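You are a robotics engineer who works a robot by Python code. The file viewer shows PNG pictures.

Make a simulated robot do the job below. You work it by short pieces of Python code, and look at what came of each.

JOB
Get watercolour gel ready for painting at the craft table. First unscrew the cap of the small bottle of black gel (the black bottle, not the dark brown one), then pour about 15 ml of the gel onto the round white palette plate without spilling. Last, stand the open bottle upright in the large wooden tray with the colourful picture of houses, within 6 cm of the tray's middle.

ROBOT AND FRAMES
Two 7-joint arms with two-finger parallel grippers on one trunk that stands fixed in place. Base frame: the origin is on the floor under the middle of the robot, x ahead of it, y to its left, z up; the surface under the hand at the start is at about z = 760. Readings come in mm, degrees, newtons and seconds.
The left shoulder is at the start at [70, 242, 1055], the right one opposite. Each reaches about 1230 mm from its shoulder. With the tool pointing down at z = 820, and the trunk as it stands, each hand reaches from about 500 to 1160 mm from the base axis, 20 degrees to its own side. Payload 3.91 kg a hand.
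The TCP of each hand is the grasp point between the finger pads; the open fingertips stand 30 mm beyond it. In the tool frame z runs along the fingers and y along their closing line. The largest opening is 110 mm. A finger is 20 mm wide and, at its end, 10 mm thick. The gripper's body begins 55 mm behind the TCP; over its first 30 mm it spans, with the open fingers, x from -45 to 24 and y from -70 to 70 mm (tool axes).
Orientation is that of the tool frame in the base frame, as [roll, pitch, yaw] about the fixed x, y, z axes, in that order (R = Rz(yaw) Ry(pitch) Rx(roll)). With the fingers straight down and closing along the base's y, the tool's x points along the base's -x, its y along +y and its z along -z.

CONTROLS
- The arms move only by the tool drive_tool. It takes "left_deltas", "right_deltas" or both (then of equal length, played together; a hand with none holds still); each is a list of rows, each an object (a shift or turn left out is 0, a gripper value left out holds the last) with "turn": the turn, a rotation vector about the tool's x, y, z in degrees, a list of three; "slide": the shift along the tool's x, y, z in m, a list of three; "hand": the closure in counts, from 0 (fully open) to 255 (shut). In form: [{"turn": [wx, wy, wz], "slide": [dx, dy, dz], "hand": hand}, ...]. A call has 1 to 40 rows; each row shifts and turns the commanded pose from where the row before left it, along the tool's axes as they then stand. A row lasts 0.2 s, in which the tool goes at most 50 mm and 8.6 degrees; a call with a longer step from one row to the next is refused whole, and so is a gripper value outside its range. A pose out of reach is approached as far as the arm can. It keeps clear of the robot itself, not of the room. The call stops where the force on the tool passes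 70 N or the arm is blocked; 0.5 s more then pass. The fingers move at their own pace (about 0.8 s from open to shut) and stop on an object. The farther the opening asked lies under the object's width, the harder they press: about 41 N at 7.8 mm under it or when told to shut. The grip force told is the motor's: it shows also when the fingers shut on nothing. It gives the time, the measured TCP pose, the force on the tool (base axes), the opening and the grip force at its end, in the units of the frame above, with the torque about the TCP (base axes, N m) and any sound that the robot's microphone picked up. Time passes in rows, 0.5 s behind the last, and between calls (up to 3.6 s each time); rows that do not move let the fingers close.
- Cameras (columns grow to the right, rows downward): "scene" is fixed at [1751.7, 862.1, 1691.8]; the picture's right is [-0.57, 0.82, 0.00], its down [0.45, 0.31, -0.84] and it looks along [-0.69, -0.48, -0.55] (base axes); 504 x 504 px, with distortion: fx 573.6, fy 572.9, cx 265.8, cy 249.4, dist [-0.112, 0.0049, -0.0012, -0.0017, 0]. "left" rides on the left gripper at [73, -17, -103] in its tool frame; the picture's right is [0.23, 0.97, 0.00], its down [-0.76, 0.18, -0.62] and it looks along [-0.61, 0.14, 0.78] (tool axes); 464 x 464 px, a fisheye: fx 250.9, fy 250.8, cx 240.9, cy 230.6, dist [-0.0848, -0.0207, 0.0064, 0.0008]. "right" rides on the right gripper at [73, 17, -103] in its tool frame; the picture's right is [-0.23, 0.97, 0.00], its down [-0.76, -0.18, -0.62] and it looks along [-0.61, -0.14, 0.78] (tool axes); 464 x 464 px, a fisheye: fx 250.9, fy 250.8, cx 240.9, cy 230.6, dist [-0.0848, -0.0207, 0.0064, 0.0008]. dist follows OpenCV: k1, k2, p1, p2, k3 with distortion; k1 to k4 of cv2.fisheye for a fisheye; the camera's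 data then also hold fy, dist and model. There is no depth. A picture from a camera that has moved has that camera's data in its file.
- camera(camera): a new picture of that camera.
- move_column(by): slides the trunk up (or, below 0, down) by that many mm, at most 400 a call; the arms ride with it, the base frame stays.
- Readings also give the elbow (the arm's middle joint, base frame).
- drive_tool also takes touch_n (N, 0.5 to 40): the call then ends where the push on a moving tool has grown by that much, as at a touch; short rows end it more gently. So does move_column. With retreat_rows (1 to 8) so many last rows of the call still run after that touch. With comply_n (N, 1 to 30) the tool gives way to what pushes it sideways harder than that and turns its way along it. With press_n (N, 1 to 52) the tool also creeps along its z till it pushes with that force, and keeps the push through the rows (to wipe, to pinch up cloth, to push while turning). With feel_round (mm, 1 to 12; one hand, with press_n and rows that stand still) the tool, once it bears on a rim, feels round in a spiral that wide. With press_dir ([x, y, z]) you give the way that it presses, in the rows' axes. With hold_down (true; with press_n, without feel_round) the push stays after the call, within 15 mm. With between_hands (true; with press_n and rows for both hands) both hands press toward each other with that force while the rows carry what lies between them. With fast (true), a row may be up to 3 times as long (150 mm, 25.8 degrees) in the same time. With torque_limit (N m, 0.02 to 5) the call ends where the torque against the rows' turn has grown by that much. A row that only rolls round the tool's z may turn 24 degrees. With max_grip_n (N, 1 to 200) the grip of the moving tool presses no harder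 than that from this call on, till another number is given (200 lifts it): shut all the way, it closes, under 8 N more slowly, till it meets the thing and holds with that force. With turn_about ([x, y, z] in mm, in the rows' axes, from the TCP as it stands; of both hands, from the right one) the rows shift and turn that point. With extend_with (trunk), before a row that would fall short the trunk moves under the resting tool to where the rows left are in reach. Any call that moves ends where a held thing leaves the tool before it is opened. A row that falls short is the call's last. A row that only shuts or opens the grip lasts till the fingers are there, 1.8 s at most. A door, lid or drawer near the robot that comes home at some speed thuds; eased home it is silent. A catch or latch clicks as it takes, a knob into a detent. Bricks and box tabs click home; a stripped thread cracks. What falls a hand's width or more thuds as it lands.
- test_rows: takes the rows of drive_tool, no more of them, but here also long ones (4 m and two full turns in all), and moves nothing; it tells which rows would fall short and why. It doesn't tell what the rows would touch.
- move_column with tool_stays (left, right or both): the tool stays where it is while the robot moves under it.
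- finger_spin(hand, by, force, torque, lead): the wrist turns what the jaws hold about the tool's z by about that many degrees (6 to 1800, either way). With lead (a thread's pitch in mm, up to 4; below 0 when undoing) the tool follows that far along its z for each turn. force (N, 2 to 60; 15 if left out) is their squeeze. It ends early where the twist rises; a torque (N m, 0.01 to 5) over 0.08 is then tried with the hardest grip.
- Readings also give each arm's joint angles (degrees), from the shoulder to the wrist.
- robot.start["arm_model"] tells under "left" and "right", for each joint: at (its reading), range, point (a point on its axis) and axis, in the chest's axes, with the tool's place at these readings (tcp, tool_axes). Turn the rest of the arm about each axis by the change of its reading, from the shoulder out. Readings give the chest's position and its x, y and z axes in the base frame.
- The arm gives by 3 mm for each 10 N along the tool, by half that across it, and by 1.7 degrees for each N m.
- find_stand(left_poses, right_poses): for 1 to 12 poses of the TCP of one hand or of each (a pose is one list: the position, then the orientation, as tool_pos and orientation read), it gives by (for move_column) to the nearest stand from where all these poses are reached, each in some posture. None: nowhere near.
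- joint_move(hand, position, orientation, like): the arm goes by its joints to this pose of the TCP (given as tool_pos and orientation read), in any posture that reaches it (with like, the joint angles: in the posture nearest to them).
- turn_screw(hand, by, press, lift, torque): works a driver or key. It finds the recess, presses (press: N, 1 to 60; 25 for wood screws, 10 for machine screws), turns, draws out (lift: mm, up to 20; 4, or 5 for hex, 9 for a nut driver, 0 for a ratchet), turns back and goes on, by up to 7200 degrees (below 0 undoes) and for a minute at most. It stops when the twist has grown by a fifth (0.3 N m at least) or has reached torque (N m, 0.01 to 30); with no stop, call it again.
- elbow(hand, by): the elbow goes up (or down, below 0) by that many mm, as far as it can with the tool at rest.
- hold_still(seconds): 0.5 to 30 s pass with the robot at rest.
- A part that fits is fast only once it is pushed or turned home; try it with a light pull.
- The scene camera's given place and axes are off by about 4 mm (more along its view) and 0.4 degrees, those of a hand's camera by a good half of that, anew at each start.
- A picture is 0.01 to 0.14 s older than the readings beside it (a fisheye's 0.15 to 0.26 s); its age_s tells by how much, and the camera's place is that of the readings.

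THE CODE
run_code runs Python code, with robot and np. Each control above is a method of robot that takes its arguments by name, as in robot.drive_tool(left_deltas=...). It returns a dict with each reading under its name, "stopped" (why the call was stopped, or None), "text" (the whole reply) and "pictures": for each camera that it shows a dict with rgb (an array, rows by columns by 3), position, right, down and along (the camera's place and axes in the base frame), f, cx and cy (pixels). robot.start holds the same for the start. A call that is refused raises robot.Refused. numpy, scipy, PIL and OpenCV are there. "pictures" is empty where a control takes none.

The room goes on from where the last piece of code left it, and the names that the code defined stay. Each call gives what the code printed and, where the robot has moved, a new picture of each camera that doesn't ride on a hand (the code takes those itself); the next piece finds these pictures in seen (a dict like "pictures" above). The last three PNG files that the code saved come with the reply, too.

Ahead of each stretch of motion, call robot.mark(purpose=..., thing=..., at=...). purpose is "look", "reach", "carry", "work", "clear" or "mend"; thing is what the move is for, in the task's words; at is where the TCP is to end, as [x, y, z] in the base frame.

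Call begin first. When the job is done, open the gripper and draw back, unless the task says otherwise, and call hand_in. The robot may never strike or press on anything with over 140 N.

Request:
begin()

```text
The code runs in /workdir/runs/start0.
time: 0.0
left_tool_pos: [719.7, 497.7, 1053.7]
left_orientation: [180.0, -0.1, -180.0]
left_contact_force: [-0.6, -0.3, 0.4]
left_torque: [0.01, -0.01, -0.01]
left_gripper_width: 109.9
left_finger_force: 0.0
left_joint angles: [80.6, 65.9, -55.9, 101.9, 91.0, -115.3, 34.9]
left_elbow: [319.6, 724.5, 1035.0]
right_tool_pos: [863.6, -200.1, 1103.5]
right_orientation: [-180.0, 0.0, 180.0]
right_contact_force: [0.2, 0.3, -0.3]
right_torque: [0.0, -0.03, 0.01]
right_gripper_width: 110.1
right_finger_force: 0.0
right_joint angles: [91.7, 34.7, -65.2, 84.5, 88.5, -115.4, 49.7]
right_elbow: [531.4, -524.8, 1083.1]
trunk travel left (down, up): [-500.0, 440.0]
chest position: [10.7, 1.9, 1054.7]
chest axes: [[1.0, -0.0002, -0.0099], [0.0002, 1.0, -0.002], [0.0099, 0.002, 0.9999]]
at 0 s; pictures: scene
```

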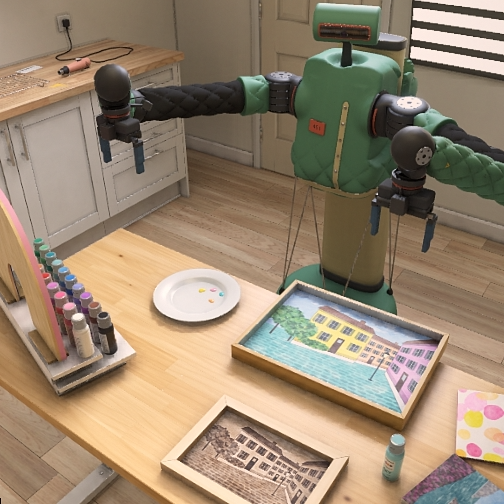

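```python
from PIL import Image
import cv2
def save(p,name,sc=2):
    im=Image.fromarray(p['rgb']); im=im.resize((im.width*sc,im.height*sc),Image.LANCZOS); im.save(name)
print(robot.start.keys())
S=robot.start['pictures']['scene']
print({k:v for k,v in S.items() if k!='rgb'})
save(S,'scene.png',3)
L0=robot.camera(camera='left'); R0=robot.camera(camera='right')
print(L0['text'])
L0=L0['pictures']['left']; R0=R0['pictures']['right']
print({k:v for k,v in R0.items() if k!='rgb'})
save(L0,'l.png');save(R0,'r.png')
print(robot.start['arm_model'])
```

```text
dict_keys(['stopped', 'text', 'time', 'left_tool_pos', 'left_orientation', 'left_contact_force', 'left_torque', 'left_gripper_width', 'left_finger_force', 'left_joint angles', 'left_elbow', 'right_tool_pos', 'right_orientation', 'right_contact_force', 'right_torque', 'right_gripper_width', 'right_finger_force', 'right_joint angles', 'right_elbow', 'trunk travel left (down, up)', 'chest position', 'chest axes', 'pictures', 'arm_model'])
{'position': array([1751.7,  862.1, 1691.8]), 'right': array([-0.5739,  0.8189,  0.    ]), 'down': array([ 0.4482,  0.3141, -0.8369]), 'along': array([-0.6854, -0.4803, -0.5473]), 'f': 573.6, 'cx': 265.8, 'cy': 249.4, 'fy': 572.9, 'dist': array([-0.112 ,  0.0049, -0.0012, -0.0017,  0.    ]), 'model': 'radial', 'age_s': 0.044}
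taken
{'position': array([ 792.7, -185. , 1203.5]), 'right': array([2.275e-01, 9.738e-01, 4.000e-04]), 'down': array([ 0.7611, -0.178 ,  0.6238]), 'along': array([ 0.6075, -0.1415, -0.7816]), 'f': 250.9, 'cx': 240.9, 'cy': 230.6, 'fy': 250.8, 'dist': array([-0.0848, -0.0207,  0.0064,  0.0008]), 'model': 'fisheye', 'age_s': 0.222}
{'left': {'at': [80.56, 65.95, -55.93, 101.85, 91.04, -115.3, 34.9], 'range': [[-66.0, 170.0], [-23.0, 147.0], [-147.0, 147.0], [2.0, 144.0], [-164.0, 164.0], [-115.0, 115.0], [-172.0, 172.0]], 'point': [[59.6, 153.8, 1.7], [59.6, 240.4, 1.8], [124.9, 388.6, -8.1], [308.3, 721.7, -15.0], [446.4, 669.4, 56.3], [695.3, 493.3, 205.4], [696.4, 493.5, 150.4]], 'axis': [[0.0, -1.0, -0.002], [0.1543, -0.002, 0.988], [-0.4027, -0.9133, 0.0611], [0.3776, -0.2265, -0.8978], [-0.7333, 0.5189, -0.4393], [-0.5722, -0.82, -0.0135], [-0.0186, -0.0035, 0.9998]], 'slides': [False, False, False, False, False, False, False], 'tcp': [698.9, 493.9, 15.4], 'tool_axes': [[-0.9998, 0.0002, -0.0186], [0.0001, 1.0, 0.0035], [0.0186, 0.0035, -0.9998]]}, 'right': {'at': [91.68, 34.73, -65.18, 84.55, 88.46, -115.44, 49.68], 'range': [[-66.0, 170.0], [-23.0, 147.0], [-147.0, 147.0], [2.0, 144.0], [-164.0, 164.0], [-115.0, 115.0], [-172.0, 172.0]], 'point': [[59.6, -158.0, 1.0], [59.6, -244.6, 0.9], [192.8, -337.0, 5.9], [522.3, -525.1, 34.0], [642.8, -438.9, 104.3], [838.4, -205.5, 254.4], [839.4, -205.4, 199.4]], 'axis': [[0.0, -1.0, -0.002], [0.0392, 0.002, -0.9992], [0.8212, -0.5697, 0.0311], [-0.2745, -0.3468, 0.8969], [0.5759, 0.6876, 0.4422], [0.7624, -0.647, 0.0131], [0.0191, 0.0023, -0.9998]], 'slides': [False, False, False, False, False, False, False], 'tcp': [842.0, -205.1, 64.4], 'tool_axes': [[-0.9998, 0.0, -0.0191], [-0.0001, 1.0, 0.0023], [0.0191, 0.0023, -0.9998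]]}}
at 0 s; pictures: scene.png, l.png, r.png
```

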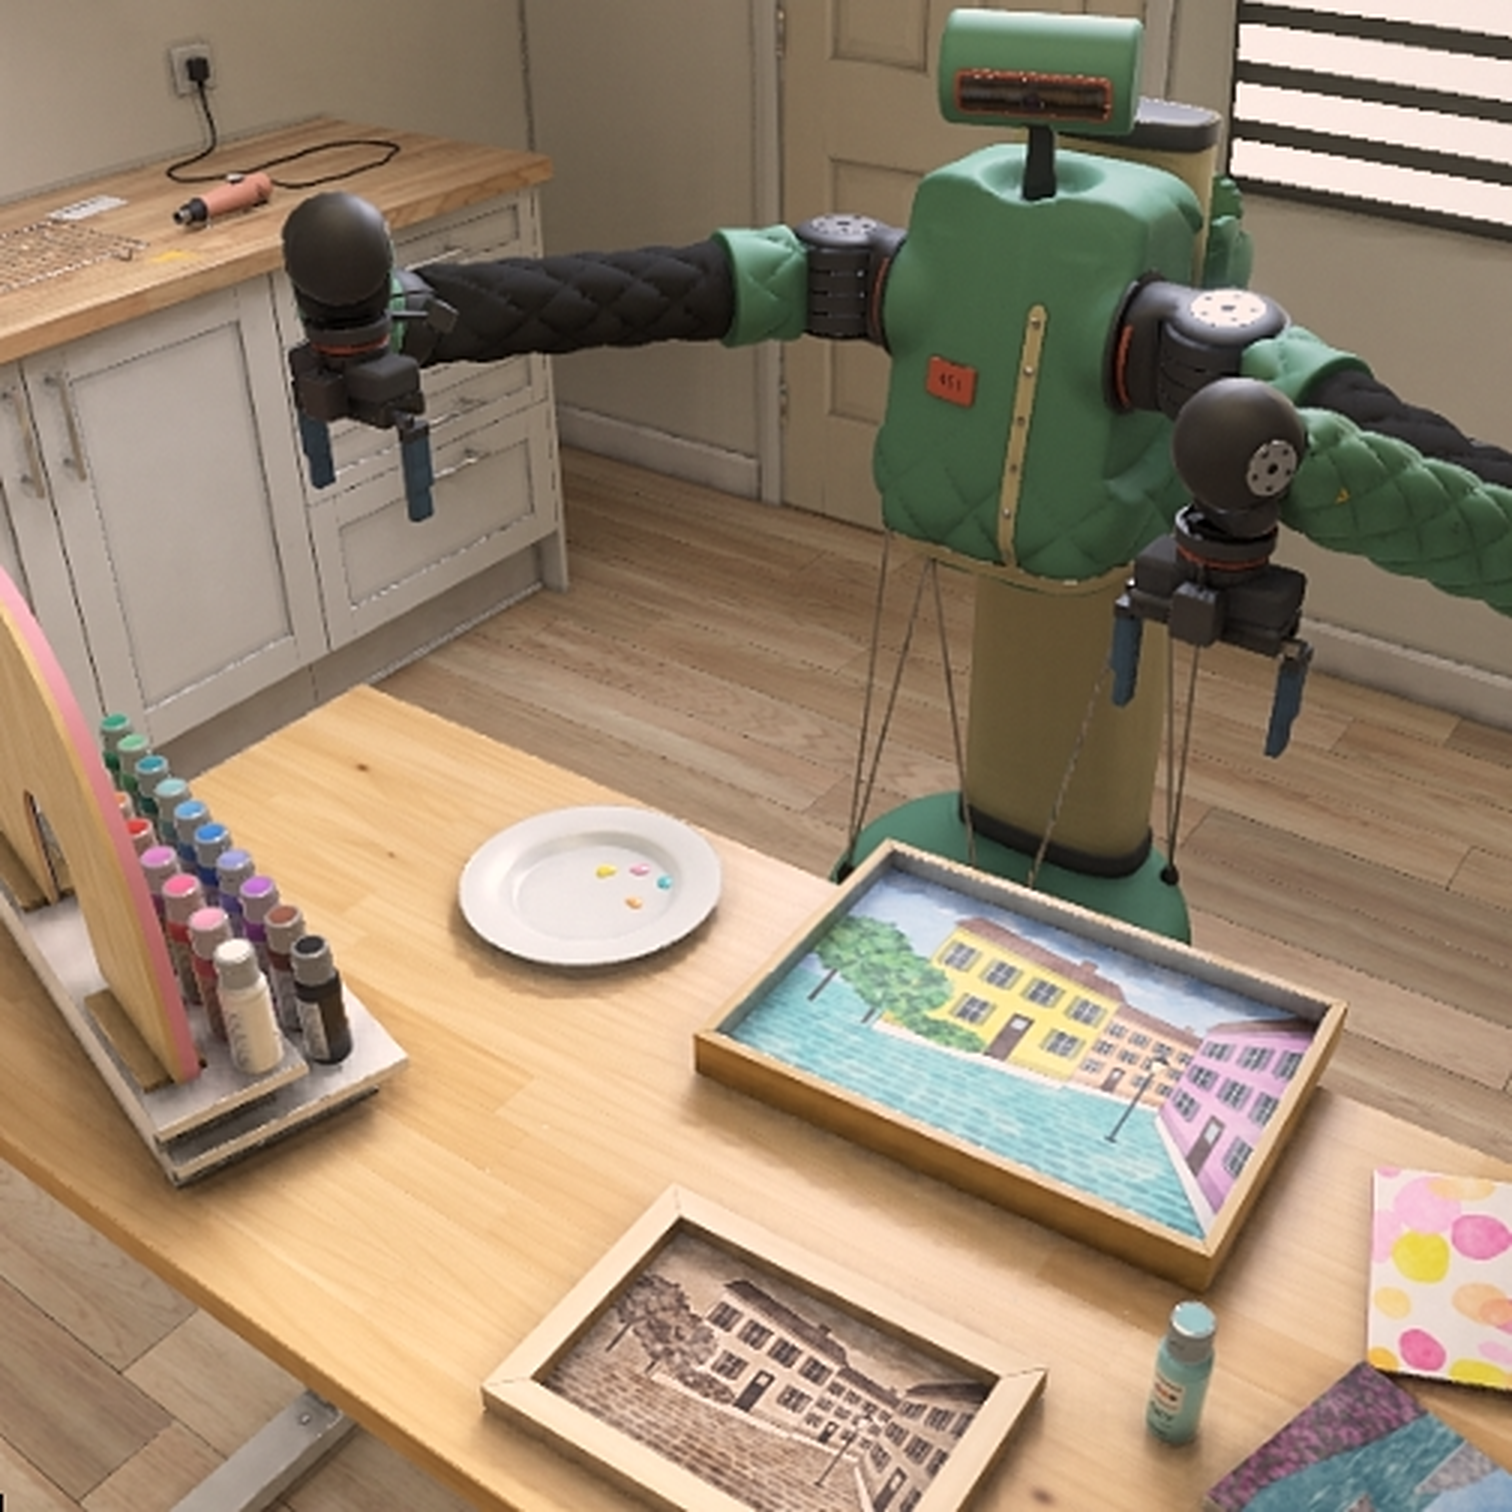

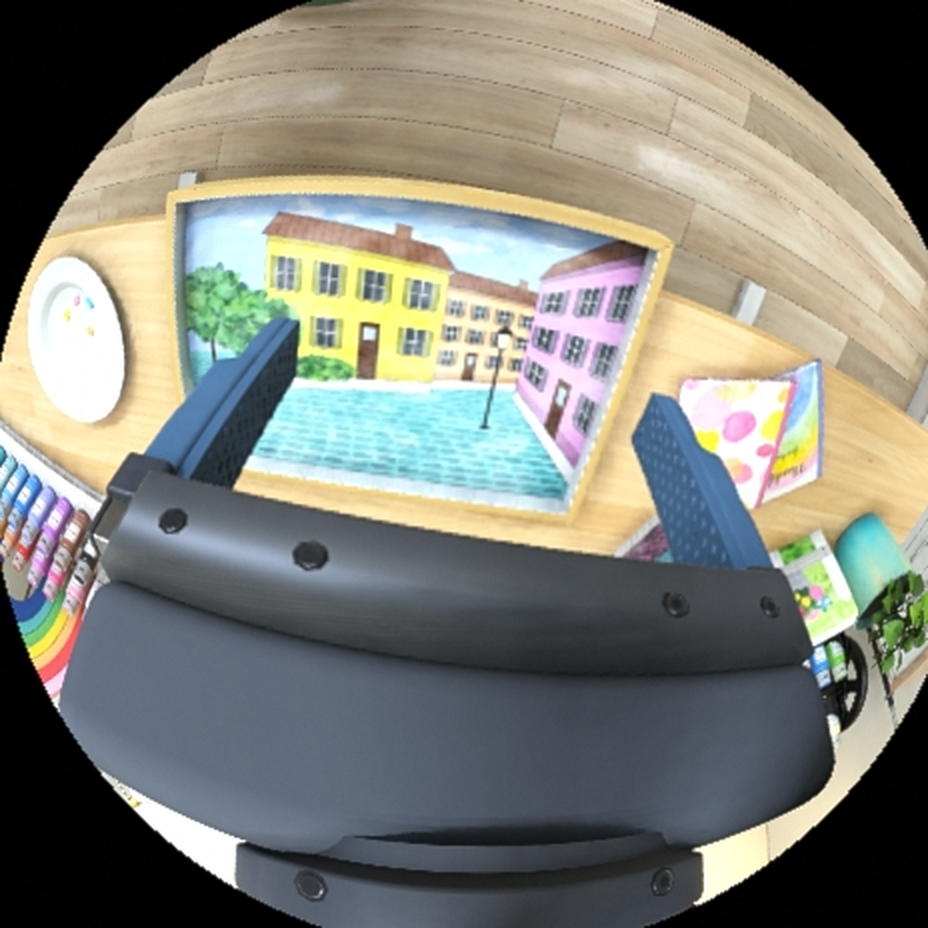

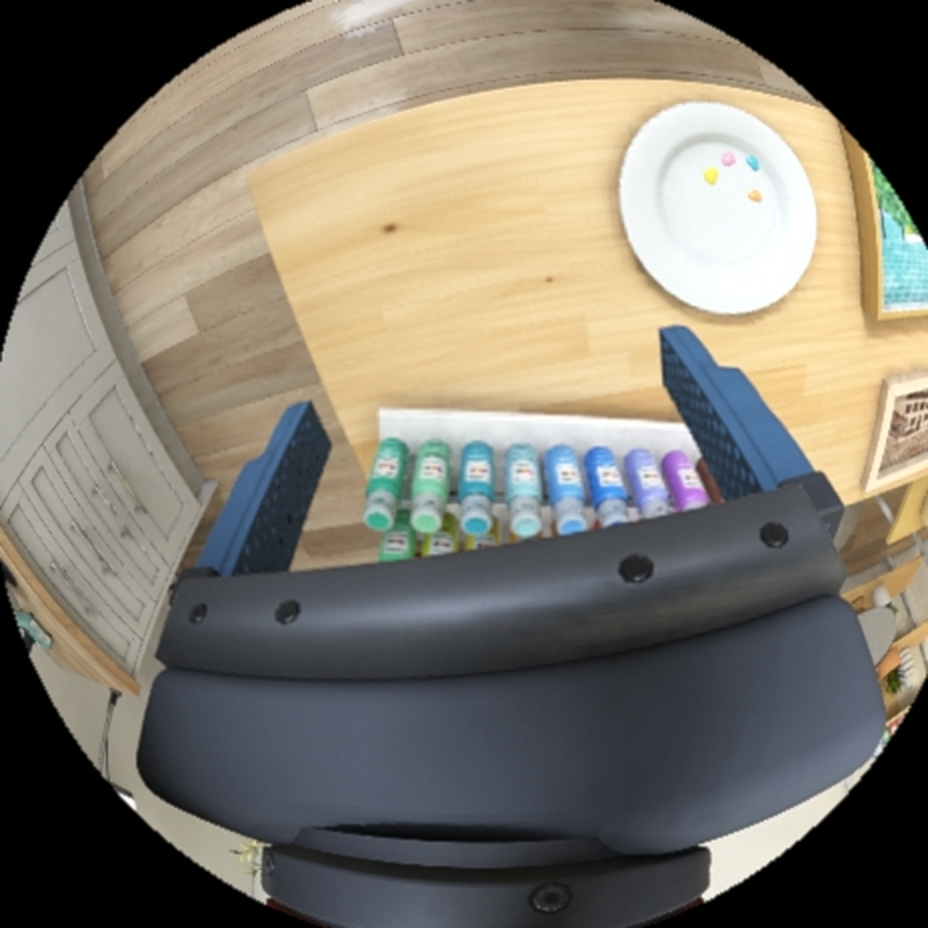

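```python
from scipy.spatial.transform import Rotation as Rot
def KD(p):
    return np.array([[p['f'],0,p['cx']],[0,p.get('fy',p['f']),p['cy']],[0,0,1.]]),np.array(p['dist'],float)
def Rc(p):
    M=np.array([p['right'],p['down'],p['along']],float)
    return M
def ray(p,u,v):
    K,D=KD(p); pt=np.array([[[u,v]]],float)
    if p['model']=='fisheye':
        xd=(u-p['cx'])/p['f']; yd=(v-p['cy'])/p['fy']; td=np.hypot(xd,yd); th=td
        for i in range(30):
            f=th*(1+D[0]*th**2+D[1]*th**4+D[2]*th**6+D[3]*th**8)-td
            df=1+3*D[0]*th**2+5*D[1]*th**4+7*D[2]*th**6+9*D[3]*th**8
            th-=f/df
        d=np.array([np.sin(th)*xd/td,np.sin(th)*yd/td,np.cos(th)])
    else:
        n=cv2.undistortPoints(pt,K,D)[0,0]; d=np.array([n[0],n[1],1.])
    d=Rc(p).T@d
    return np.array(p['position'],float),d/np.linalg.norm(d)
def onz(p,u,v,z):
    o,d=ray(p,u,v); return o+d*(z-o[2])/d[2]
def proj(p,P):
    P=np.atleast_2d(np.array(P,float)); c=(P-p['position'])@Rc(p).T
    K,D=KD(p)
    if p['model']=='fisheye':
        r=np.hypot(c[:,0],c[:,1]); th=np.arctan2(r,c[:,2])
        td=th*(1+D[0]*th**2+D[1]*th**4+D[2]*th**6+D[3]*th**8)
        return np.c_[p['cx']+p['f']*td*c[:,0]/r,p['cy']+p['fy']*td*c[:,1]/r]
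    return cv2.projectPoints(c,np.zeros(3),np.zeros(3),K,D)[0][:,0]
def tri(obs):
    A=np.zeros((3,3));b=np.zeros(3);rs=[]
    for p,u,v in obs:
        o,d=ray(p,u,v);M=np.eye(3)-np.outer(d,d);A+=M;b+=M@o;rs.append((o,M))
    X=np.linalg.solve(A,b)
    return X.round(1),[round(float(np.linalg.norm(M@(X-o))),1) for o,M in rs]
def crop(p,x0,y0,x1,y1,name,sc=8,pts=None,grid=10):
    from PIL import ImageDraw
    im=Image.fromarray(p['rgb'][y0:y1,x0:x1]).resize(((x1-x0)*sc,(y1-y0)*sc),Image.BICUBIC)
    dr=ImageDraw.Draw(im)
    for x in range((x0//grid+1)*grid,x1,grid):
        X=(x-x0+.5)*sc; dr.line([X,0,X,8],fill='red'); dr.text((X+2,8),str(x),fill='red')
    for y in range((y0//grid+1)*grid,y1,grid):
        Y=(y-y0+.5)*sc; dr.line([0,Y,8,Y],fill='red'); dr.text((10,Y-5),str(y),fill='red')
    if pts is not None:
        for u,v in pts:
            X=(u-x0+.5)*sc;Y=(v-y0+.5)*sc; dr.ellipse([X-1.5,Y-1.5,X+1.5,Y+1.5],fill='lime')
    im.save(name)
crop(S,20,230,150,400,'a.png',8)
crop(R0,170,190,380,300,'b.png',6)
crop(L0,0,200,80,360,'c.png',8)
# plate blobs
for nm,s,r,l in [('yellow',(604,871),(711,176),(67,315)),('pink',(640,869),(728,159),(78,300)),('teal',(664,883),(753,162),(89,303)),('orange',(633,902),(755,196),(90,331))]:
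    print(nm,tri([(S,s[0]/3-.33,s[1]/3-.33),(R0,r[0]/2-.25,r[1]/2-.25),(L0,l[0]/2-.25,l[1]/2-.25)]))
print('corner',tri([(S,362/3-.33,685/3-.33),(R0,247/2-.25,168/2-.25)]))
print('knot',tri([(S,362/3-.33,767/3-.33),(R0,390/2-.25,228/2-.25)]))
```

```text
yellow (array([849.4,  19.7, 762.7]), [1.2, 2.0, 2.4])
pink (array([829.7,  44.7, 761.4]), [1.9, 1.9, 2.6])
teal (array([832.1,  73.9, 763.2]), [1.2, 1.3, 1.6])
orange (array([869.8,  69.9, 763. ]), [1.1, 1.9, 2.2])
corner (array([ 742.9, -405.3,  756.5]), [3.2, 3.2])
knot (array([ 857.5, -285. ,  761.4]), [0.5, 0.5])
at 0 s; pictures: a.png, b.png, c.png
```

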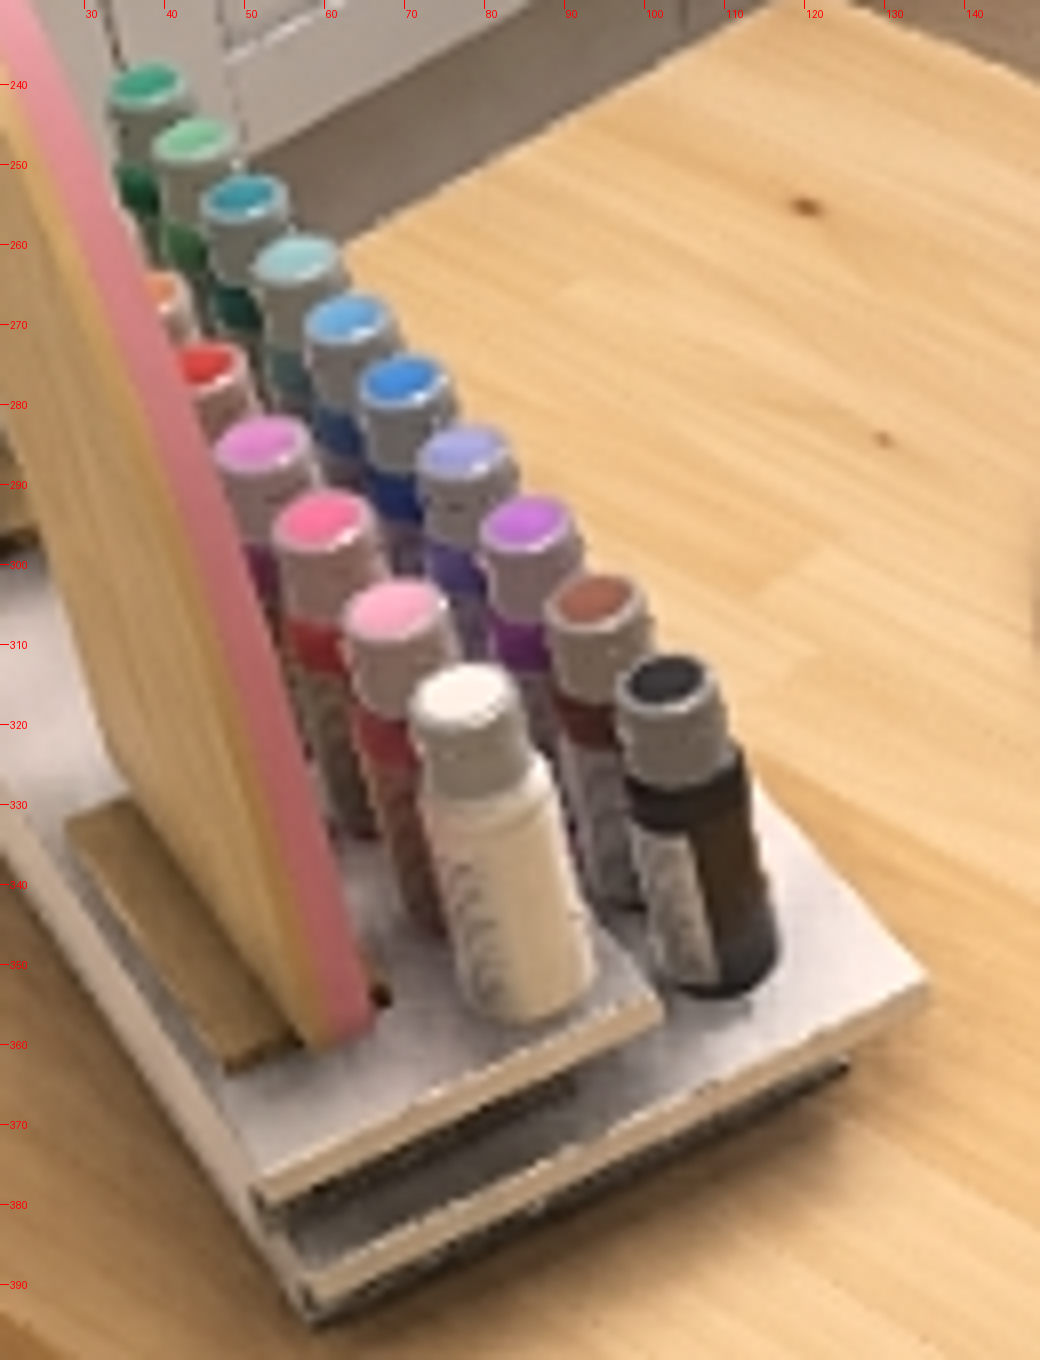

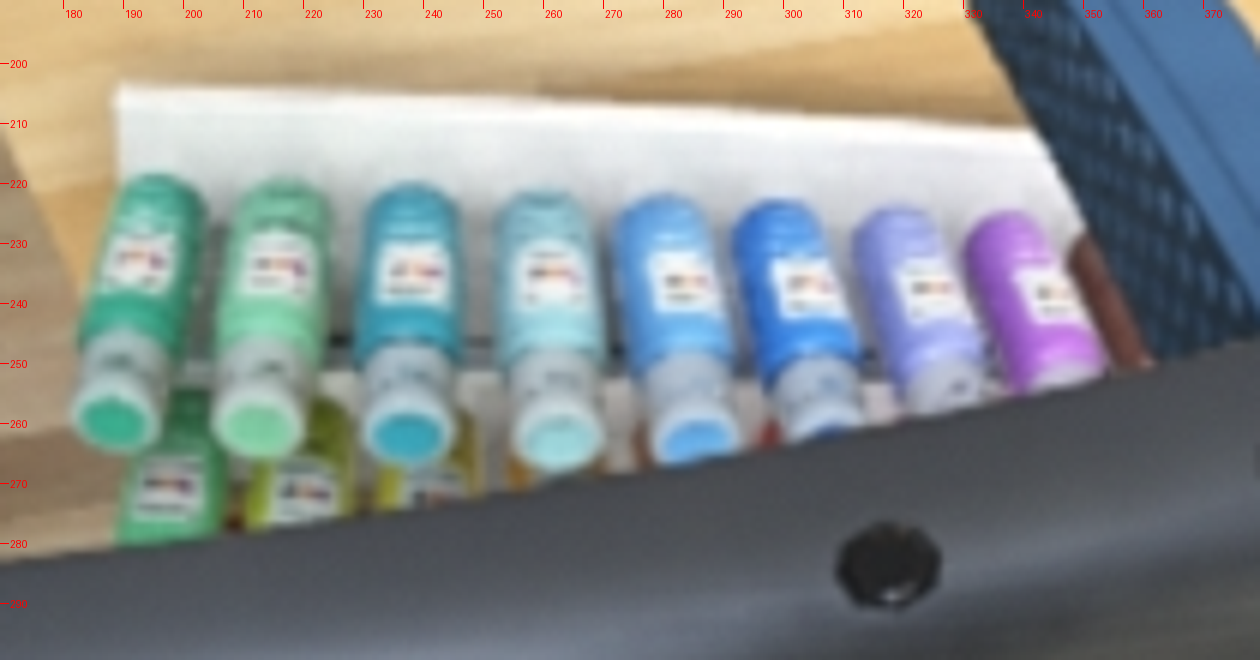

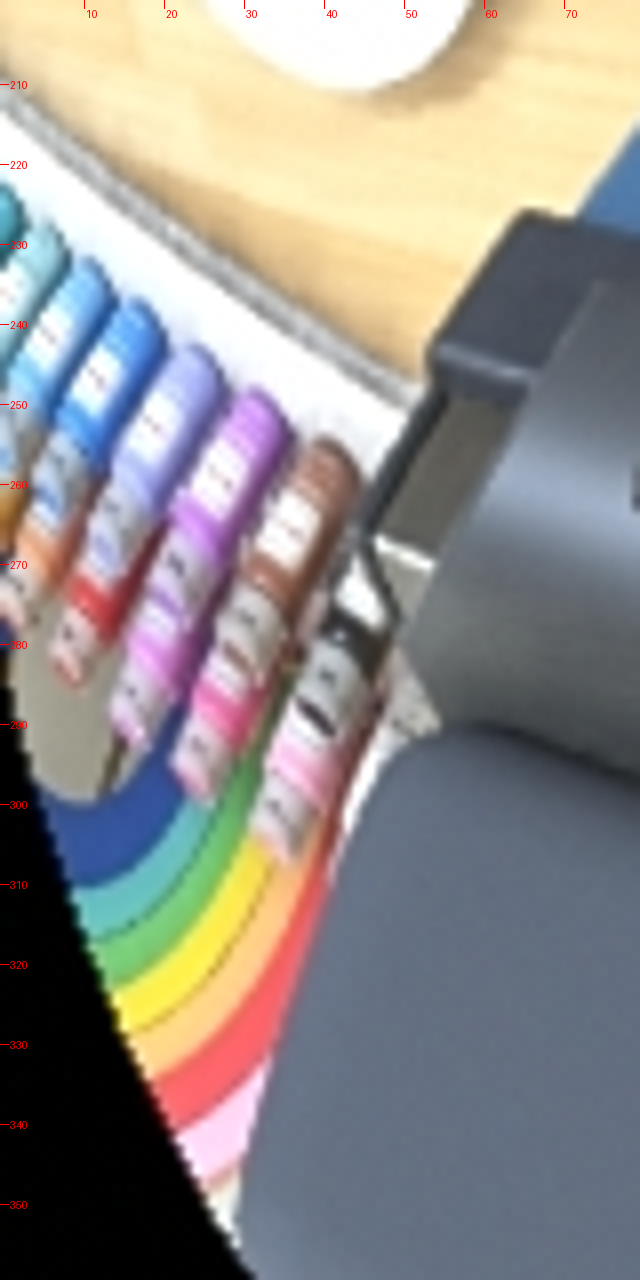

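```python
s=lambda X,Y:(S,20+X/8-.5,230+Y/8-.5)
r=lambda X,Y:(R0,170+X/6-.5,190+Y/6-.5)
l=lambda X,Y:(L0,X/8-.5,200+Y/8-.5)
print('black',tri([s(666,679),l(316,718)]))
print('brown',tri([s(597,599),l(237,660)]))
print('green',tri([s(148,82),r(113,420)]))
print('lgreen',tri([s(195,136),r(258,427)]))
print('teal',tri([s(245,195),r(408,435)]))
print('lteal',tri([s(298,257),r(558,439)]))
print('lblue',tri([s(350,317),r(696,440)]))
for z in (875,880,885):
    print(z,[onz(*s(*q),z).round(0) for q in [(666,679),(597,599),(528,520),(465,450),(148,82)]])
for z in (775,780,785,790):
    print(z,'corner',onz(*s(927,974),z).round(0),onz(*s(305,1290),z).round(0),'rcorner',onz(*r(117,88),z).round(0),'bottle front bottom',onz(*s(725,997),z).round(0))
for z in (800,810):
    print(z,'step',onz(*s(660,1003),z).round(0),onz(*s(258,1187),z).round(0),'white bottom',onz(*s(535,1025),z).round(0))
for z in (900,905,910): print('white cap',onz(*s(464,697),z).round(0),onz(*s(398,608),z).round(0))
# tray
sc3=lambda X,Y:(S,X/3-.33,Y/3-.33)
l2=lambda X,Y:(L0,X/2-.25,Y/2-.25)
r2=lambda X,Y:(R0,X/2-.25,Y/2-.25)
print(tri([sc3(889,840),l2(166,190)]),tri([sc3(1349,1003),l2(672,241)]),tri([sc3(1212,1259),l2(578,522)]),tri([sc3(695,1034),r2(878,322)]))
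print('door',tri([sc3(1006,1040),l2(369,352)]),'lampfoot',tri([sc3(1112,1140),l2(485,428)]))
for z in (770,775,780):
    pts=np.array([onz(*r2(*q),z) for q in [(704,102),(620,195),(737,314),(817,222),(650,120),(780,135),(655,280),(795,288)]])
    A=np.c_[2*pts[:,:2],np.ones(len(pts))];c=np.linalg.lstsq(A,(pts[:,:2]**2).sum(1),rcond=None)[0];print(z,'R plate',c[:2],np.sqrt(c[2]+c[0]**2+c[1]**2))
    pts=np.array([onz(*sc3(*q),z) for q in [(460,897),(721,877),(595,806),(585,965),(500,835),(690,830),(690,935),(495,947)]])
    A=np.c_[2*pts[:,:2],np.ones(len(pts))];c=np.linalg.lstsq(A,(pts[:,:2]**2).sum(1),rcond=None)[0];print(z,'S plate',c[:2],np.sqrt(c[2]+c[0]**2+c[1]**2))
```

```text
black (array([1175.4,   27.9,  902.2]), [0.3, 0.3])
brown (array([1162.6,  -15.2,  902.1]), [0.8, 0.8])
green (array([1069.2, -343.9,  902.8]), [1.1, 1.1])
lgreen (array([1080.7, -303. ,  903. ]), [1.2, 1.2])
teal (array([1092.9, -261.4,  903. ]), [0.8, 0.8])
lteal (array([1104.8, -219.7,  902.6]), [0.6, 0.6])
lblue (array([1115.7, -180.4,  902.3]), [0.7, 0.7])
875 [array([1156.,   -0.,  875.]), array([1143.,  -44.,  875.]), array([1130.,  -90.,  875.]), array([1118., -132.,  875.]), array([1045., -388.,  875.])]
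880 [array([1159.,    5.,  880.]), array([1147.,  -39.,  880.]), array([1134.,  -84.,  880.]), array([1122., -126.,  880.]), array([1049., -381.,  880.])]
885 [array([1163.,   10.,  885.]), array([1150.,  -33.,  885.]), array([1138.,  -78.,  885.]), array([1126., -120.,  885.]), array([1054., -373.,  885.])]
775 corner [1130.   58.  775.] [1317.   11.  775.] rcorner [1034. -351.  775.] bottle front bottom [1171.   18.  775.]
780 corner [1133.   62.  780.] [1320.   15.  780.] rcorner [1031. -349.  780.] bottle front bottom [1174.   22.  780.]
785 corner [1136.   67.  785.] [1322.   20.  785.] rcorner [1028. -347.  785.] bottle front bottom [1177.   27.  785.]
790 corner [1140.   71.  790.] [1324.   25.  790.] rcorner [1025. -345.  790.] bottle front bottom [1180.   31.  790.]
800 step [1199.   27.  800.] [1313.   -7.  800.] white bottom [1226.    6.  800.]
810 step [1205.   37.  810.] [1318.    3.  810.] white bottom [1232.   15.  810.]
white cap [1212.  -13.  900.] [1197.  -59.  900.]
white cap [1215.   -8.  905.] [1201.  -53.  905.]
white cap [1218.   -2.  910.] [1204.  -47.  910.]
(array([701.7, 222.7, 795. ]), [1.6, 1.6]) (array([682.6, 639.9, 797.2]), [0.7, 0.7]) (array([979.8, 658.6, 798.7]), [2.7, 2.7]) (array([1005.7,  242.8,  801.9]), [1.0, 1.0])
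door (array([848.5, 427.9, 774. ]), [1.4, 1.4]) lampfoot (array([901.4, 544.4, 777.7]), [0.1, 0.1])
770 R plate [884.32220472  38.04864103] 117.29335265189151
770 S plate [875.58731213  26.39700042] 114.45060629969137
775 R plate [883.26543188  35.47599235] 115.94048814610746
775 S plate [880.33949638  30.92999564] 113.82980674285511
780 R plate [882.20865905  32.90334366] 114.58762364031685
780 S plate [885.09168062  35.46299086] 113.20900718601304
at 0 s; pictures: none, as the robot has not moved
```

```python
from scipy.optimize import least_squares
from scipy.spatial.transform import Slerp
AM=robot.start['arm_model']
st=dict(robot.start)
def upd(r):
    for k,v in r.items():
        if k not in('pictures','text'): st[k]=v
    return r
def pose(h):
    return np.array(st[h+'_tool_pos'],float),Rot.from_euler('xyz',st[h+'_orientation'],degrees=True).as_matrix()
def fk(h,q,full=False):
    m=AM[h];R=np.eye(3);t=np.zeros(3);pts=[]
    for i in range(7):
        a=np.array(m['axis'][i]);a=a/np.linalg.norm(a);p=np.array(m['point'][i])
        pts.append(R@p+t)
        Ri=Rot.from_rotvec(a*np.radians(q[i]-m['at'][i])).as_matrix()
        t=R@(p-Ri@p)+t;R=R@Ri
    P=R@np.array(m['tcp'])+t;T=R@np.array(m['tool_axes']).T
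    C=np.array(st['chest axes']).T;c=np.array(st['chest position'])
    if full: return C@P+c,C@T,[C@p+c for p in pts]
    return C@P+c,C@T
print(fk('left',st['left_joint angles']),fk('right',st['right_joint angles']))
def ik(h,P,R,q0,w=0.02):
    rg=np.array(AM[h]['range']);q0=np.clip(q0,rg[:,0]+.01,rg[:,1]-.01)
    def f(q):
        p,T=fk(h,q);return np.r_[p-P,np.degrees(Rot.from_matrix(T@R.T).as_rotvec())*3,w*(q-q0)]
    s=least_squares(f,q0,bounds=(rg[:,0],rg[:,1]));return s.x,np.linalg.norm(s.fun[:6])
def side(az,pitch):
    a,p=np.radians([az,pitch]);z=np.array([np.cos(a)*np.cos(p),np.sin(a)*np.cos(p),-np.sin(p)])
    x=np.array([np.cos(a)*np.sin(p),np.sin(a)*np.sin(p),np.cos(p)]);return np.c_[x,np.cross(z,x),z]
def eul(R): return Rot.from_matrix(R).as_euler('xyz',degrees=True)
def rows_from(poses,P0,R0_,hands=None):
    rows=[];P,R=P0,R0_
    for i,(p,r_) in enumerate(poses):
        d={'slide':(R.T@(p-P)/1000).tolist(),'turn':np.degrees(Rot.from_matrix(R.T@r_).as_rotvec()).tolist()}
        if hands is not None and hands[i] is not None: d['hand']=int(hands[i])
        rows.append(d);P,R=p,r_
    return rows
def ease(n,k=0.25):
    t=(np.arange(n)+.5)/n;v=np.minimum(1,np.minimum(t,1-t)/k);v=np.sin(v*np.pi/2);s=np.cumsum(v);return s/s[-1]
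def bez(ctrl,s):
    c=[np.array(x,float) for x in ctrl]
    while len(c)>1: c=[(1-s)*a+s*b for a,b in zip(c[:-1],c[1:])]
    return c[0]
def path(ctrl,Ra,Rb,n,r0=0,r1=1):
    sl=Slerp([0,1],Rot.from_matrix([Ra,Rb]));out=[]
    for s in ease(n):
        out.append((bez(ctrl,s),sl(np.clip((s-r0)/(r1-r0),0,1)).as_matrix()))
    return out
def mx(rows): return max(np.linalg.norm(r['slide']) for r in rows)*1000,max(np.linalg.norm(r['turn']) for r in rows)
B=np.array([1175.4,27.9,857.])
Rg=side(-62,12);zh=np.array([np.cos(np.radians(-62)),np.sin(np.radians(-62)),0])
G=B-17*Rg[:,2]
PRE=G-75*zh+np.array([0,0,12])
P0,Ra=pose('left')
ps=path([P0,P0+[150,-80,-20],PRE-90*zh+[0,0,60],PRE],Ra,Rg,24)
rows=rows_from(ps,P0,Ra);print(mx(rows),PRE,G)
q=np.array(st['left_joint angles'])
for p,r_ in ps[::2]+[ps[-1],(G,Rg)]:
    q,e=ik('left',p,r_,q);print(p.round(0),q.round(0),round(e,1),fk('left',q,True)[2][3].round(0))
t=robot.test_rows(left_deltas=rows_from(ps+[(G,Rg)],P0,Ra));print(t['text'])
```

```text
(array([ 709.93591166,  494.94780919, 1062.85943067]), array([[-0.99996611,  0.001641  ,  0.01044274],
       [ 0.00167659,  1.00000487,  0.00196676],
       [-0.01043763,  0.00198296, -0.99987369]])) (array([ 853.5216885 , -202.89844236, 1111.25147062]), array([[-9.99990621e-01,  4.34456670e-04,  9.02293510e-03],
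       [ 4.81210320e-04,  1.00000390e+00,  1.16391255e-03],
       [-9.02005814e-03,  1.17089141e-03, -9.99894711e-01]]))
(np.float64(35.796572219321966), np.float64(6.7531560577293375)) [1132.38302058  108.80317165  872.53449874] [1167.59338779   42.58210218  860.53449874]
[ 723.  496. 1053.] [  80.   65.  -57.  100.   91. -115.   35.] 0.0 [ 327.  719. 1033.]
[ 746.  483. 1050.] [  80.   62.  -57.   96.   93. -115.   40.] 0.0 [ 351.  705. 1028.]
[ 788.  455. 1040.] [  80.   57.  -56.   89.   98. -113.   48.] 0.0 [ 389.  679. 1019.]
[ 839.  416. 1026.] [  79.   51.  -56.   81.  102. -110.   58.] 0.0 [ 431.  644. 1006.]
[ 891.  373. 1009.] [  78.   45.  -55.   73.  105. -105.   66.] 0.0 [468. 605. 992.]
[942. 327. 989.] [ 77.  40. -53.  65. 108. -99.  74.] 0.0 [499. 564. 976.]
[990. 280. 967.] [ 75.  34. -52.  58. 110. -92.  81.] 0.0 [525. 521. 959.]
[1034.  233.  945.] [ 74.  29. -50.  52. 111. -84.  88.] 0.0 [544. 480. 942.]
[1073.  190.  922.] [ 72.  25. -48.  48. 113. -75.  94.] 0.0 [557. 442. 923.]
[1104.  152.  901.] [ 70.  21. -46.  45. 114. -66. 100.] 0.0 [562. 410. 903.]
[1123.  124.  883.] [ 68.  19. -45.  45. 114. -56. 107.] 0.0 [562. 391. 882.]
[1132.  110.  874.] [ 66.  18. -44.  46. 114. -51. 111.] 0.0 [559. 383. 869.]
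[1132.  109.  873.] [ 66.  18. -44.  46. 114. -50. 111.] 0.0 [559. 383. 867.]
[1168.   43.  861.] [ 71.   8. -43.  31. 115. -51. 104.] 0.0 [587. 295. 902.]
every row is in reach
at 0 s; pictures: scene
```

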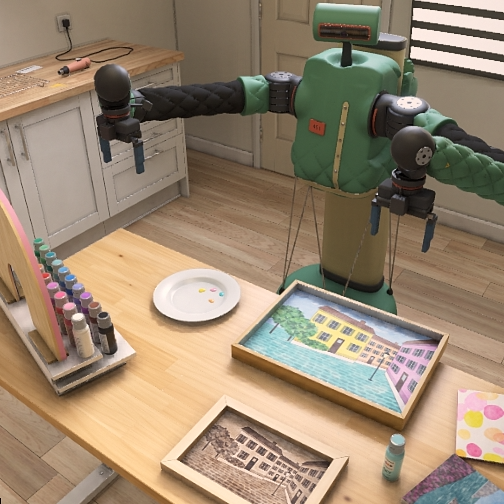

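```python
def cnt(w): return int(round(255*(1-w/110)))
def show(r,hs=('left','right')):
    upd(r);print('t',r.get('time'),'stopped',r.get('stopped'))
    for h in hs:
        print(h,*[f"{k}={r.get(h+'_'+k)}" for k in('tool_pos','orientation','contact_force','torque','gripper_width','finger_force','joint angles','elbow')])
def cam(h):
    return robot.camera(camera=h)['pictures'][h]
W1=G-105*zh+np.array([0,0,50])
P0,Ra=pose('left')
ps=path([P0,P0+[150,-80,-10],W1-70*zh+[0,0,45],W1],Ra,Rg,21)
rows=rows_from(ps,P0,Ra,[cnt(110+(48-110)*min(1,(i+1)/14)) for i in range(21)]);print(mx(rows))
robot.mark(purpose='reach',thing='small bottle of black gel',at=G.round().tolist())
r_=robot.drive_tool(left_deltas=rows);print(r_['text']);upd(r_)
L1=cam('left');save(L1,'l.png',3)
```

```text
(np.float64(39.05870098916311), np.float64(7.715888392708913))
time: 5.3
left_tool_pos: [1116.6, 135.3, 912.3]
left_orientation: [179.8, -78.0, -61.8]
left_contact_force: [0.3, 0.6, 0.5]
left_torque: [0.01, -0.02, 0.04]
left_gripper_width: 47.9
left_finger_force: 0.0
left_joint angles: [71.8, 27.2, -60.4, 55.9, 129.0, -43.3, 113.7]
left_elbow: [548.4, 459.7, 912.7]
right_tool_pos: [863.1, -201.5, 1101.0]
right_orientation: [-180.0, -0.1, 180.0]
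right_contact_force: [0.1, 0.2, -0.1]
right_torque: [0.0, -0.03, 0.0]
right_gripper_width: 110.1
right_finger_force: 0.1
right_joint angles: [92.0, 34.7, -65.2, 84.8, 88.7, -115.7, 50.0]
right_elbow: [531.4, -524.8, 1083.1]
left joints allow a turn about the tool's z of: [290.0, -70.0]
trunk travel left (down, up): [-500.0, 440.0]
chest position: [12.6, 0.7, 1051.7]
chest axes: [[0.9999, 0.0, -0.012], [0.0, 1.0, 0.0], [0.012, 0.0, 0.9999]]
at 5 s; pictures: scene, l.png
```

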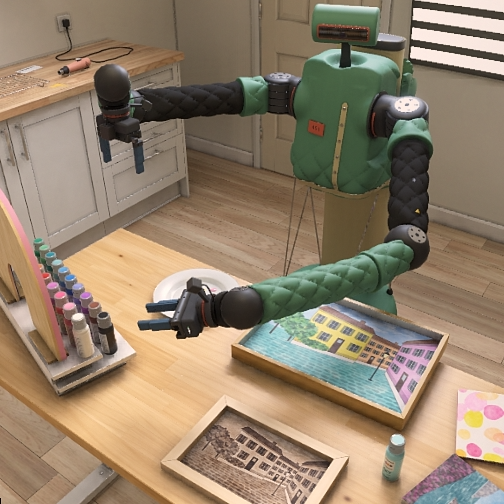

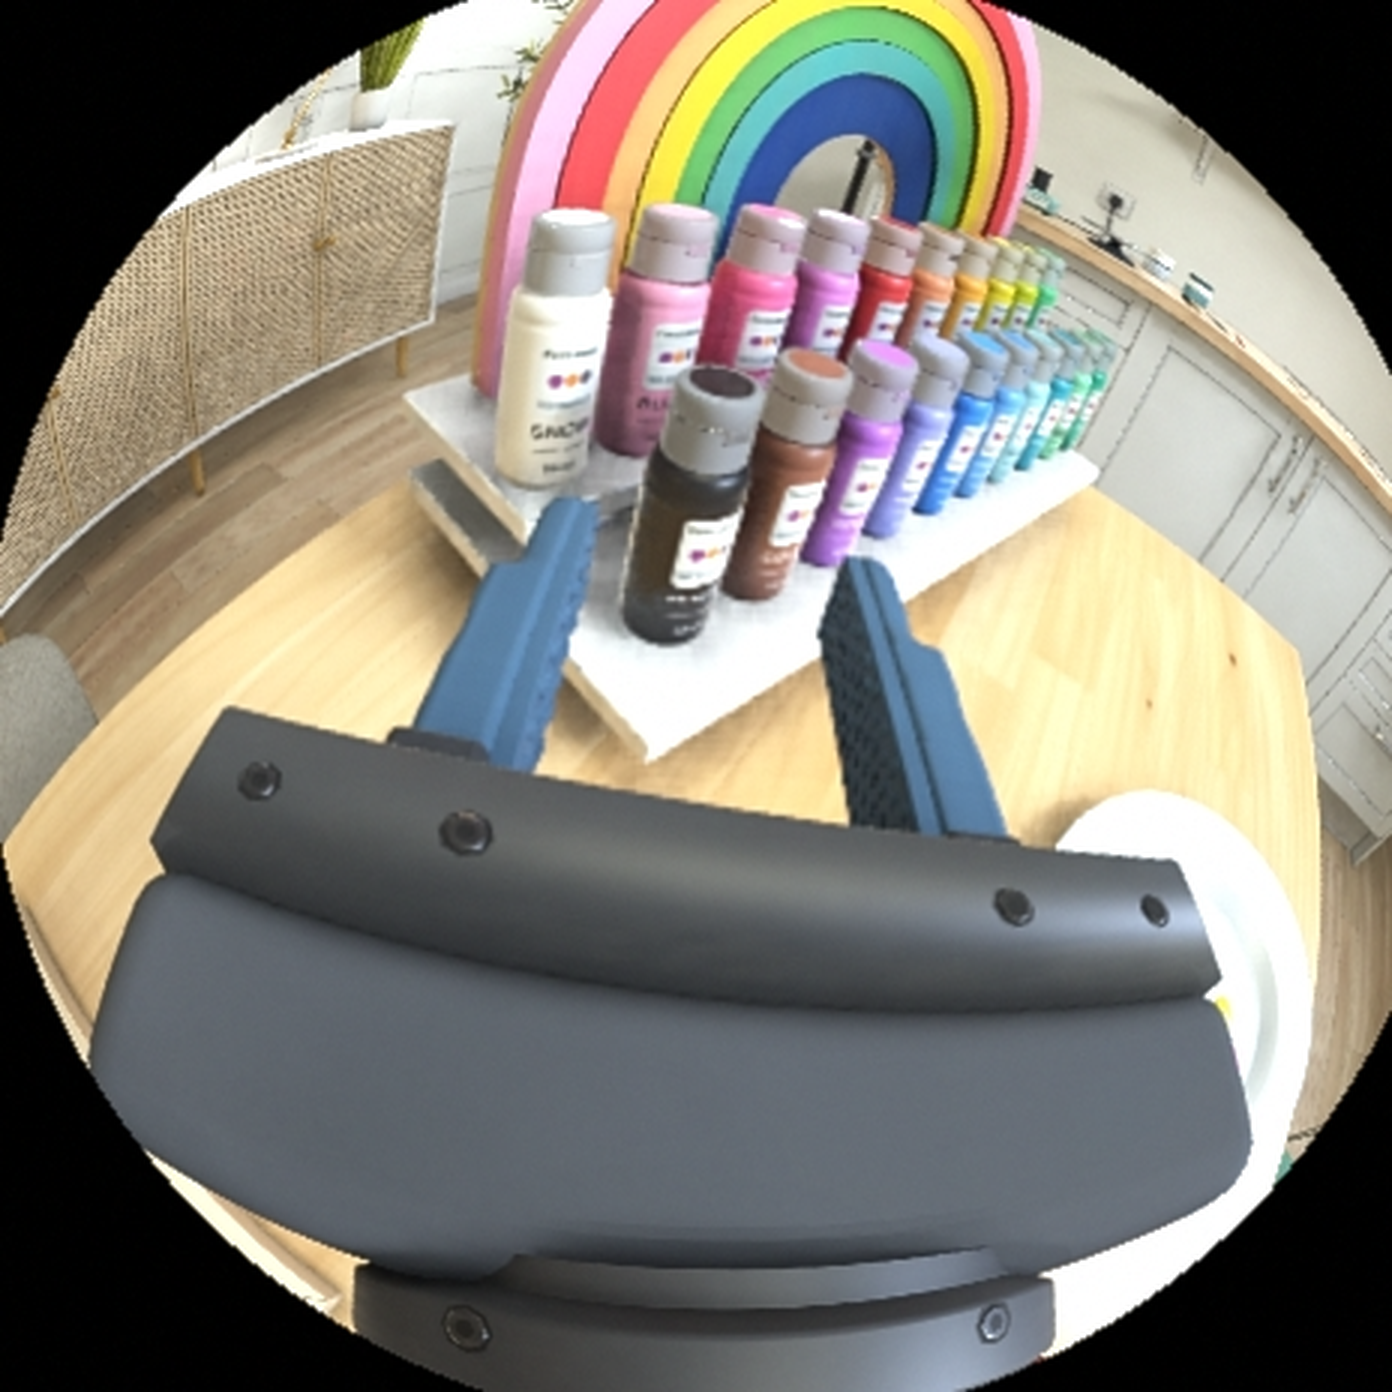

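```python
crop(L1,155,55,295,225,'a.png',8)
l1=lambda X,Y:(L1,X/3-.33,Y/3-.33)
print('black',tri([s(666,679),l(316,718),l1(722,383)]))
print('brown',tri([s(597,599),l(237,660),l1(818,363)]))
print('white',tri([s(464,697),l1(573,214)]))
print('pink',tri([s(398,608),l1(678,211)]))
print('corner',tri([s(927,974),l1(650,746)]))
print('step corner',tri([s(660,1003),l1(533,522)]))
print('step corner back',tri([s(258,1187),l1(404,394)]))
print('knot',tri([(S,362/3-.33,767/3-.33),(R0,390/2-.25,228/2-.25),l1(1233,659)]))
```

```text
black (array([1176.7,   28.6,  902.3]), [0.9, 1.6, 2.1])
brown (array([1163.8,  -14.8,  902.5]), [1.1, 1.6, 1.7])
white (array([1241.9,   36. ,  944.7]), [0.2, 0.2])
pink (array([1228.9,   -6.2,  944.4]), [0.7, 0.7])
corner (array([1147.5,   83.2,  800.8]), [1.9, 1.9])
step corner (array([1221.8,   61. ,  837.5]), [1.2, 1.2])
step corner back (array([1331.5,   30.7,  838.7]), [0.2, 0.2])
knot (array([ 856.6, -284.6,  761.6]), [1.5, 0.5, 1.9])
at 5 s; pictures: a.png
```

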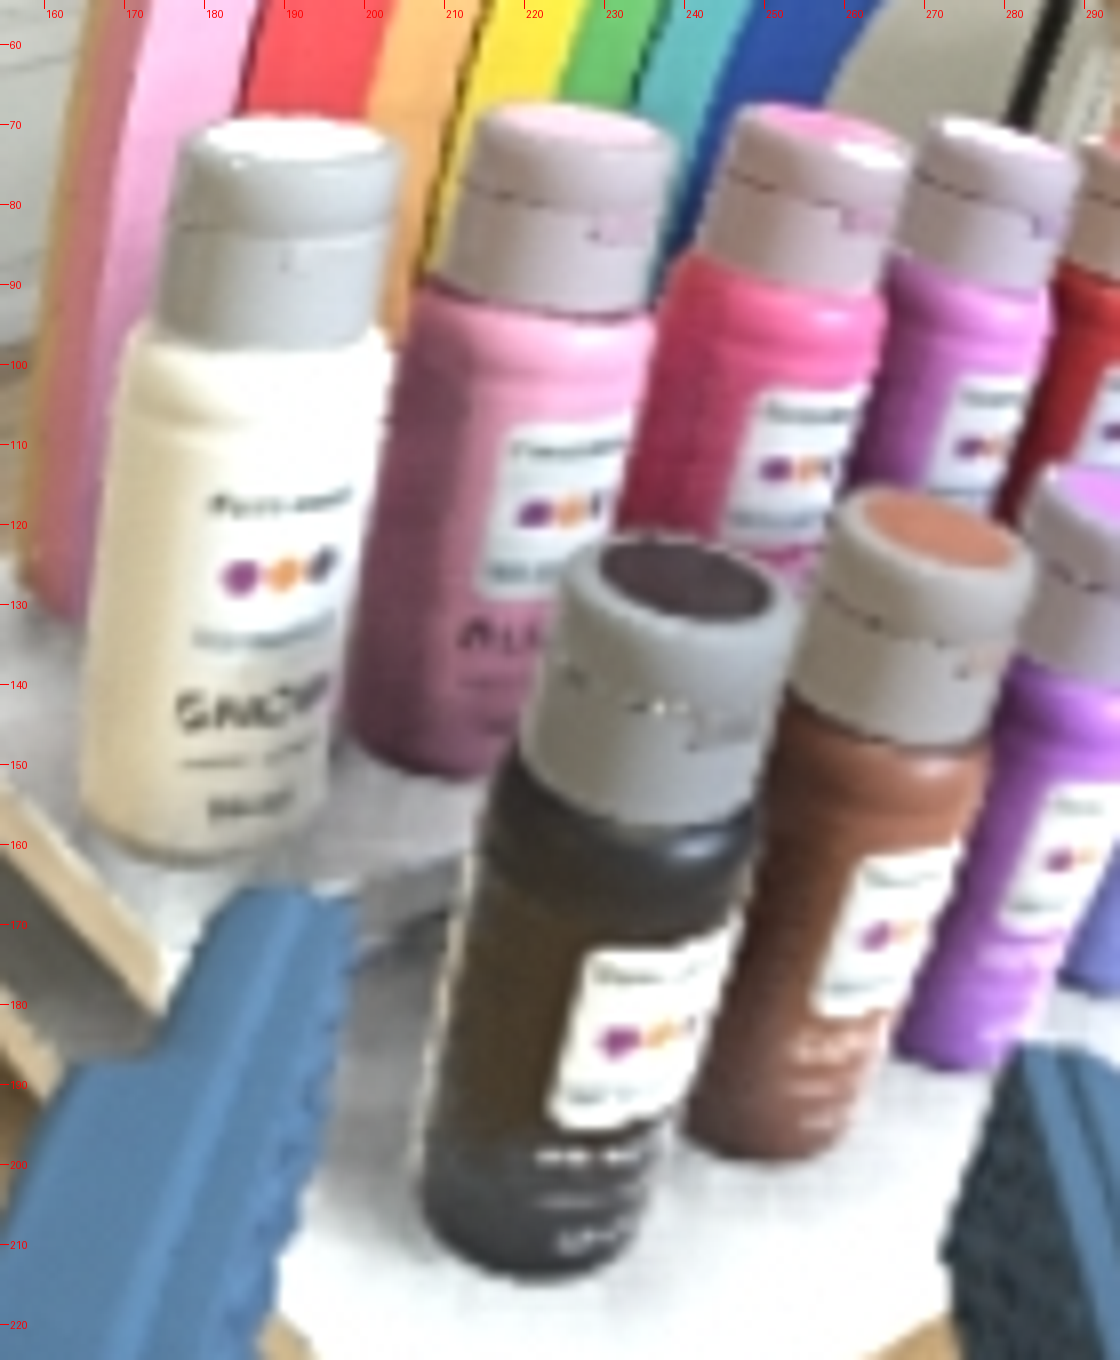

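```python
def circ(c,r_,ax=np.array([0,0,1.]),n=48):
    ax=np.array(ax,float);u=np.cross(ax,[1,0,0.]) if abs(ax[0])<.9 else np.cross(ax,[0,1,0.]);u/=np.linalg.norm(u);v=np.cross(ax,u)
    t=np.linspace(0,2*np.pi,n,endpoint=False);return np.array(c,float)+r_*(np.outer(np.cos(t),u)+np.outer(np.sin(t),v))
P,R=pose('left')
def tips(P,R,w):
    return np.array([P+R@np.array([x,sg*y,z]) for sg in(1,-1) for x in(-10,10) for y in(w/2,w/2+10) for z in (30,)])
pts=[]
for c in ([1177.5,29.5],[1164.6,-14]):
    pts+= [circ(c+[801],17),circ(c+[870],17),circ(c+[878],14.5),circ(c+[902.5],11)]
pts=np.vstack(pts+[tips(P,R,47.9)])
crop(L1,175,105,305,225,'a.png',10,proj(L1,pts))
c=[1176.,28.3]
crop(S,80,300,130,365,'b.png',16,proj(S,np.vstack([circ(c+[801],17),circ(c+[870],17),circ(c+[878],14.5),circ(c+[902.5],11)])))
```

```text
at 5 s; pictures: a.png, b.png
```

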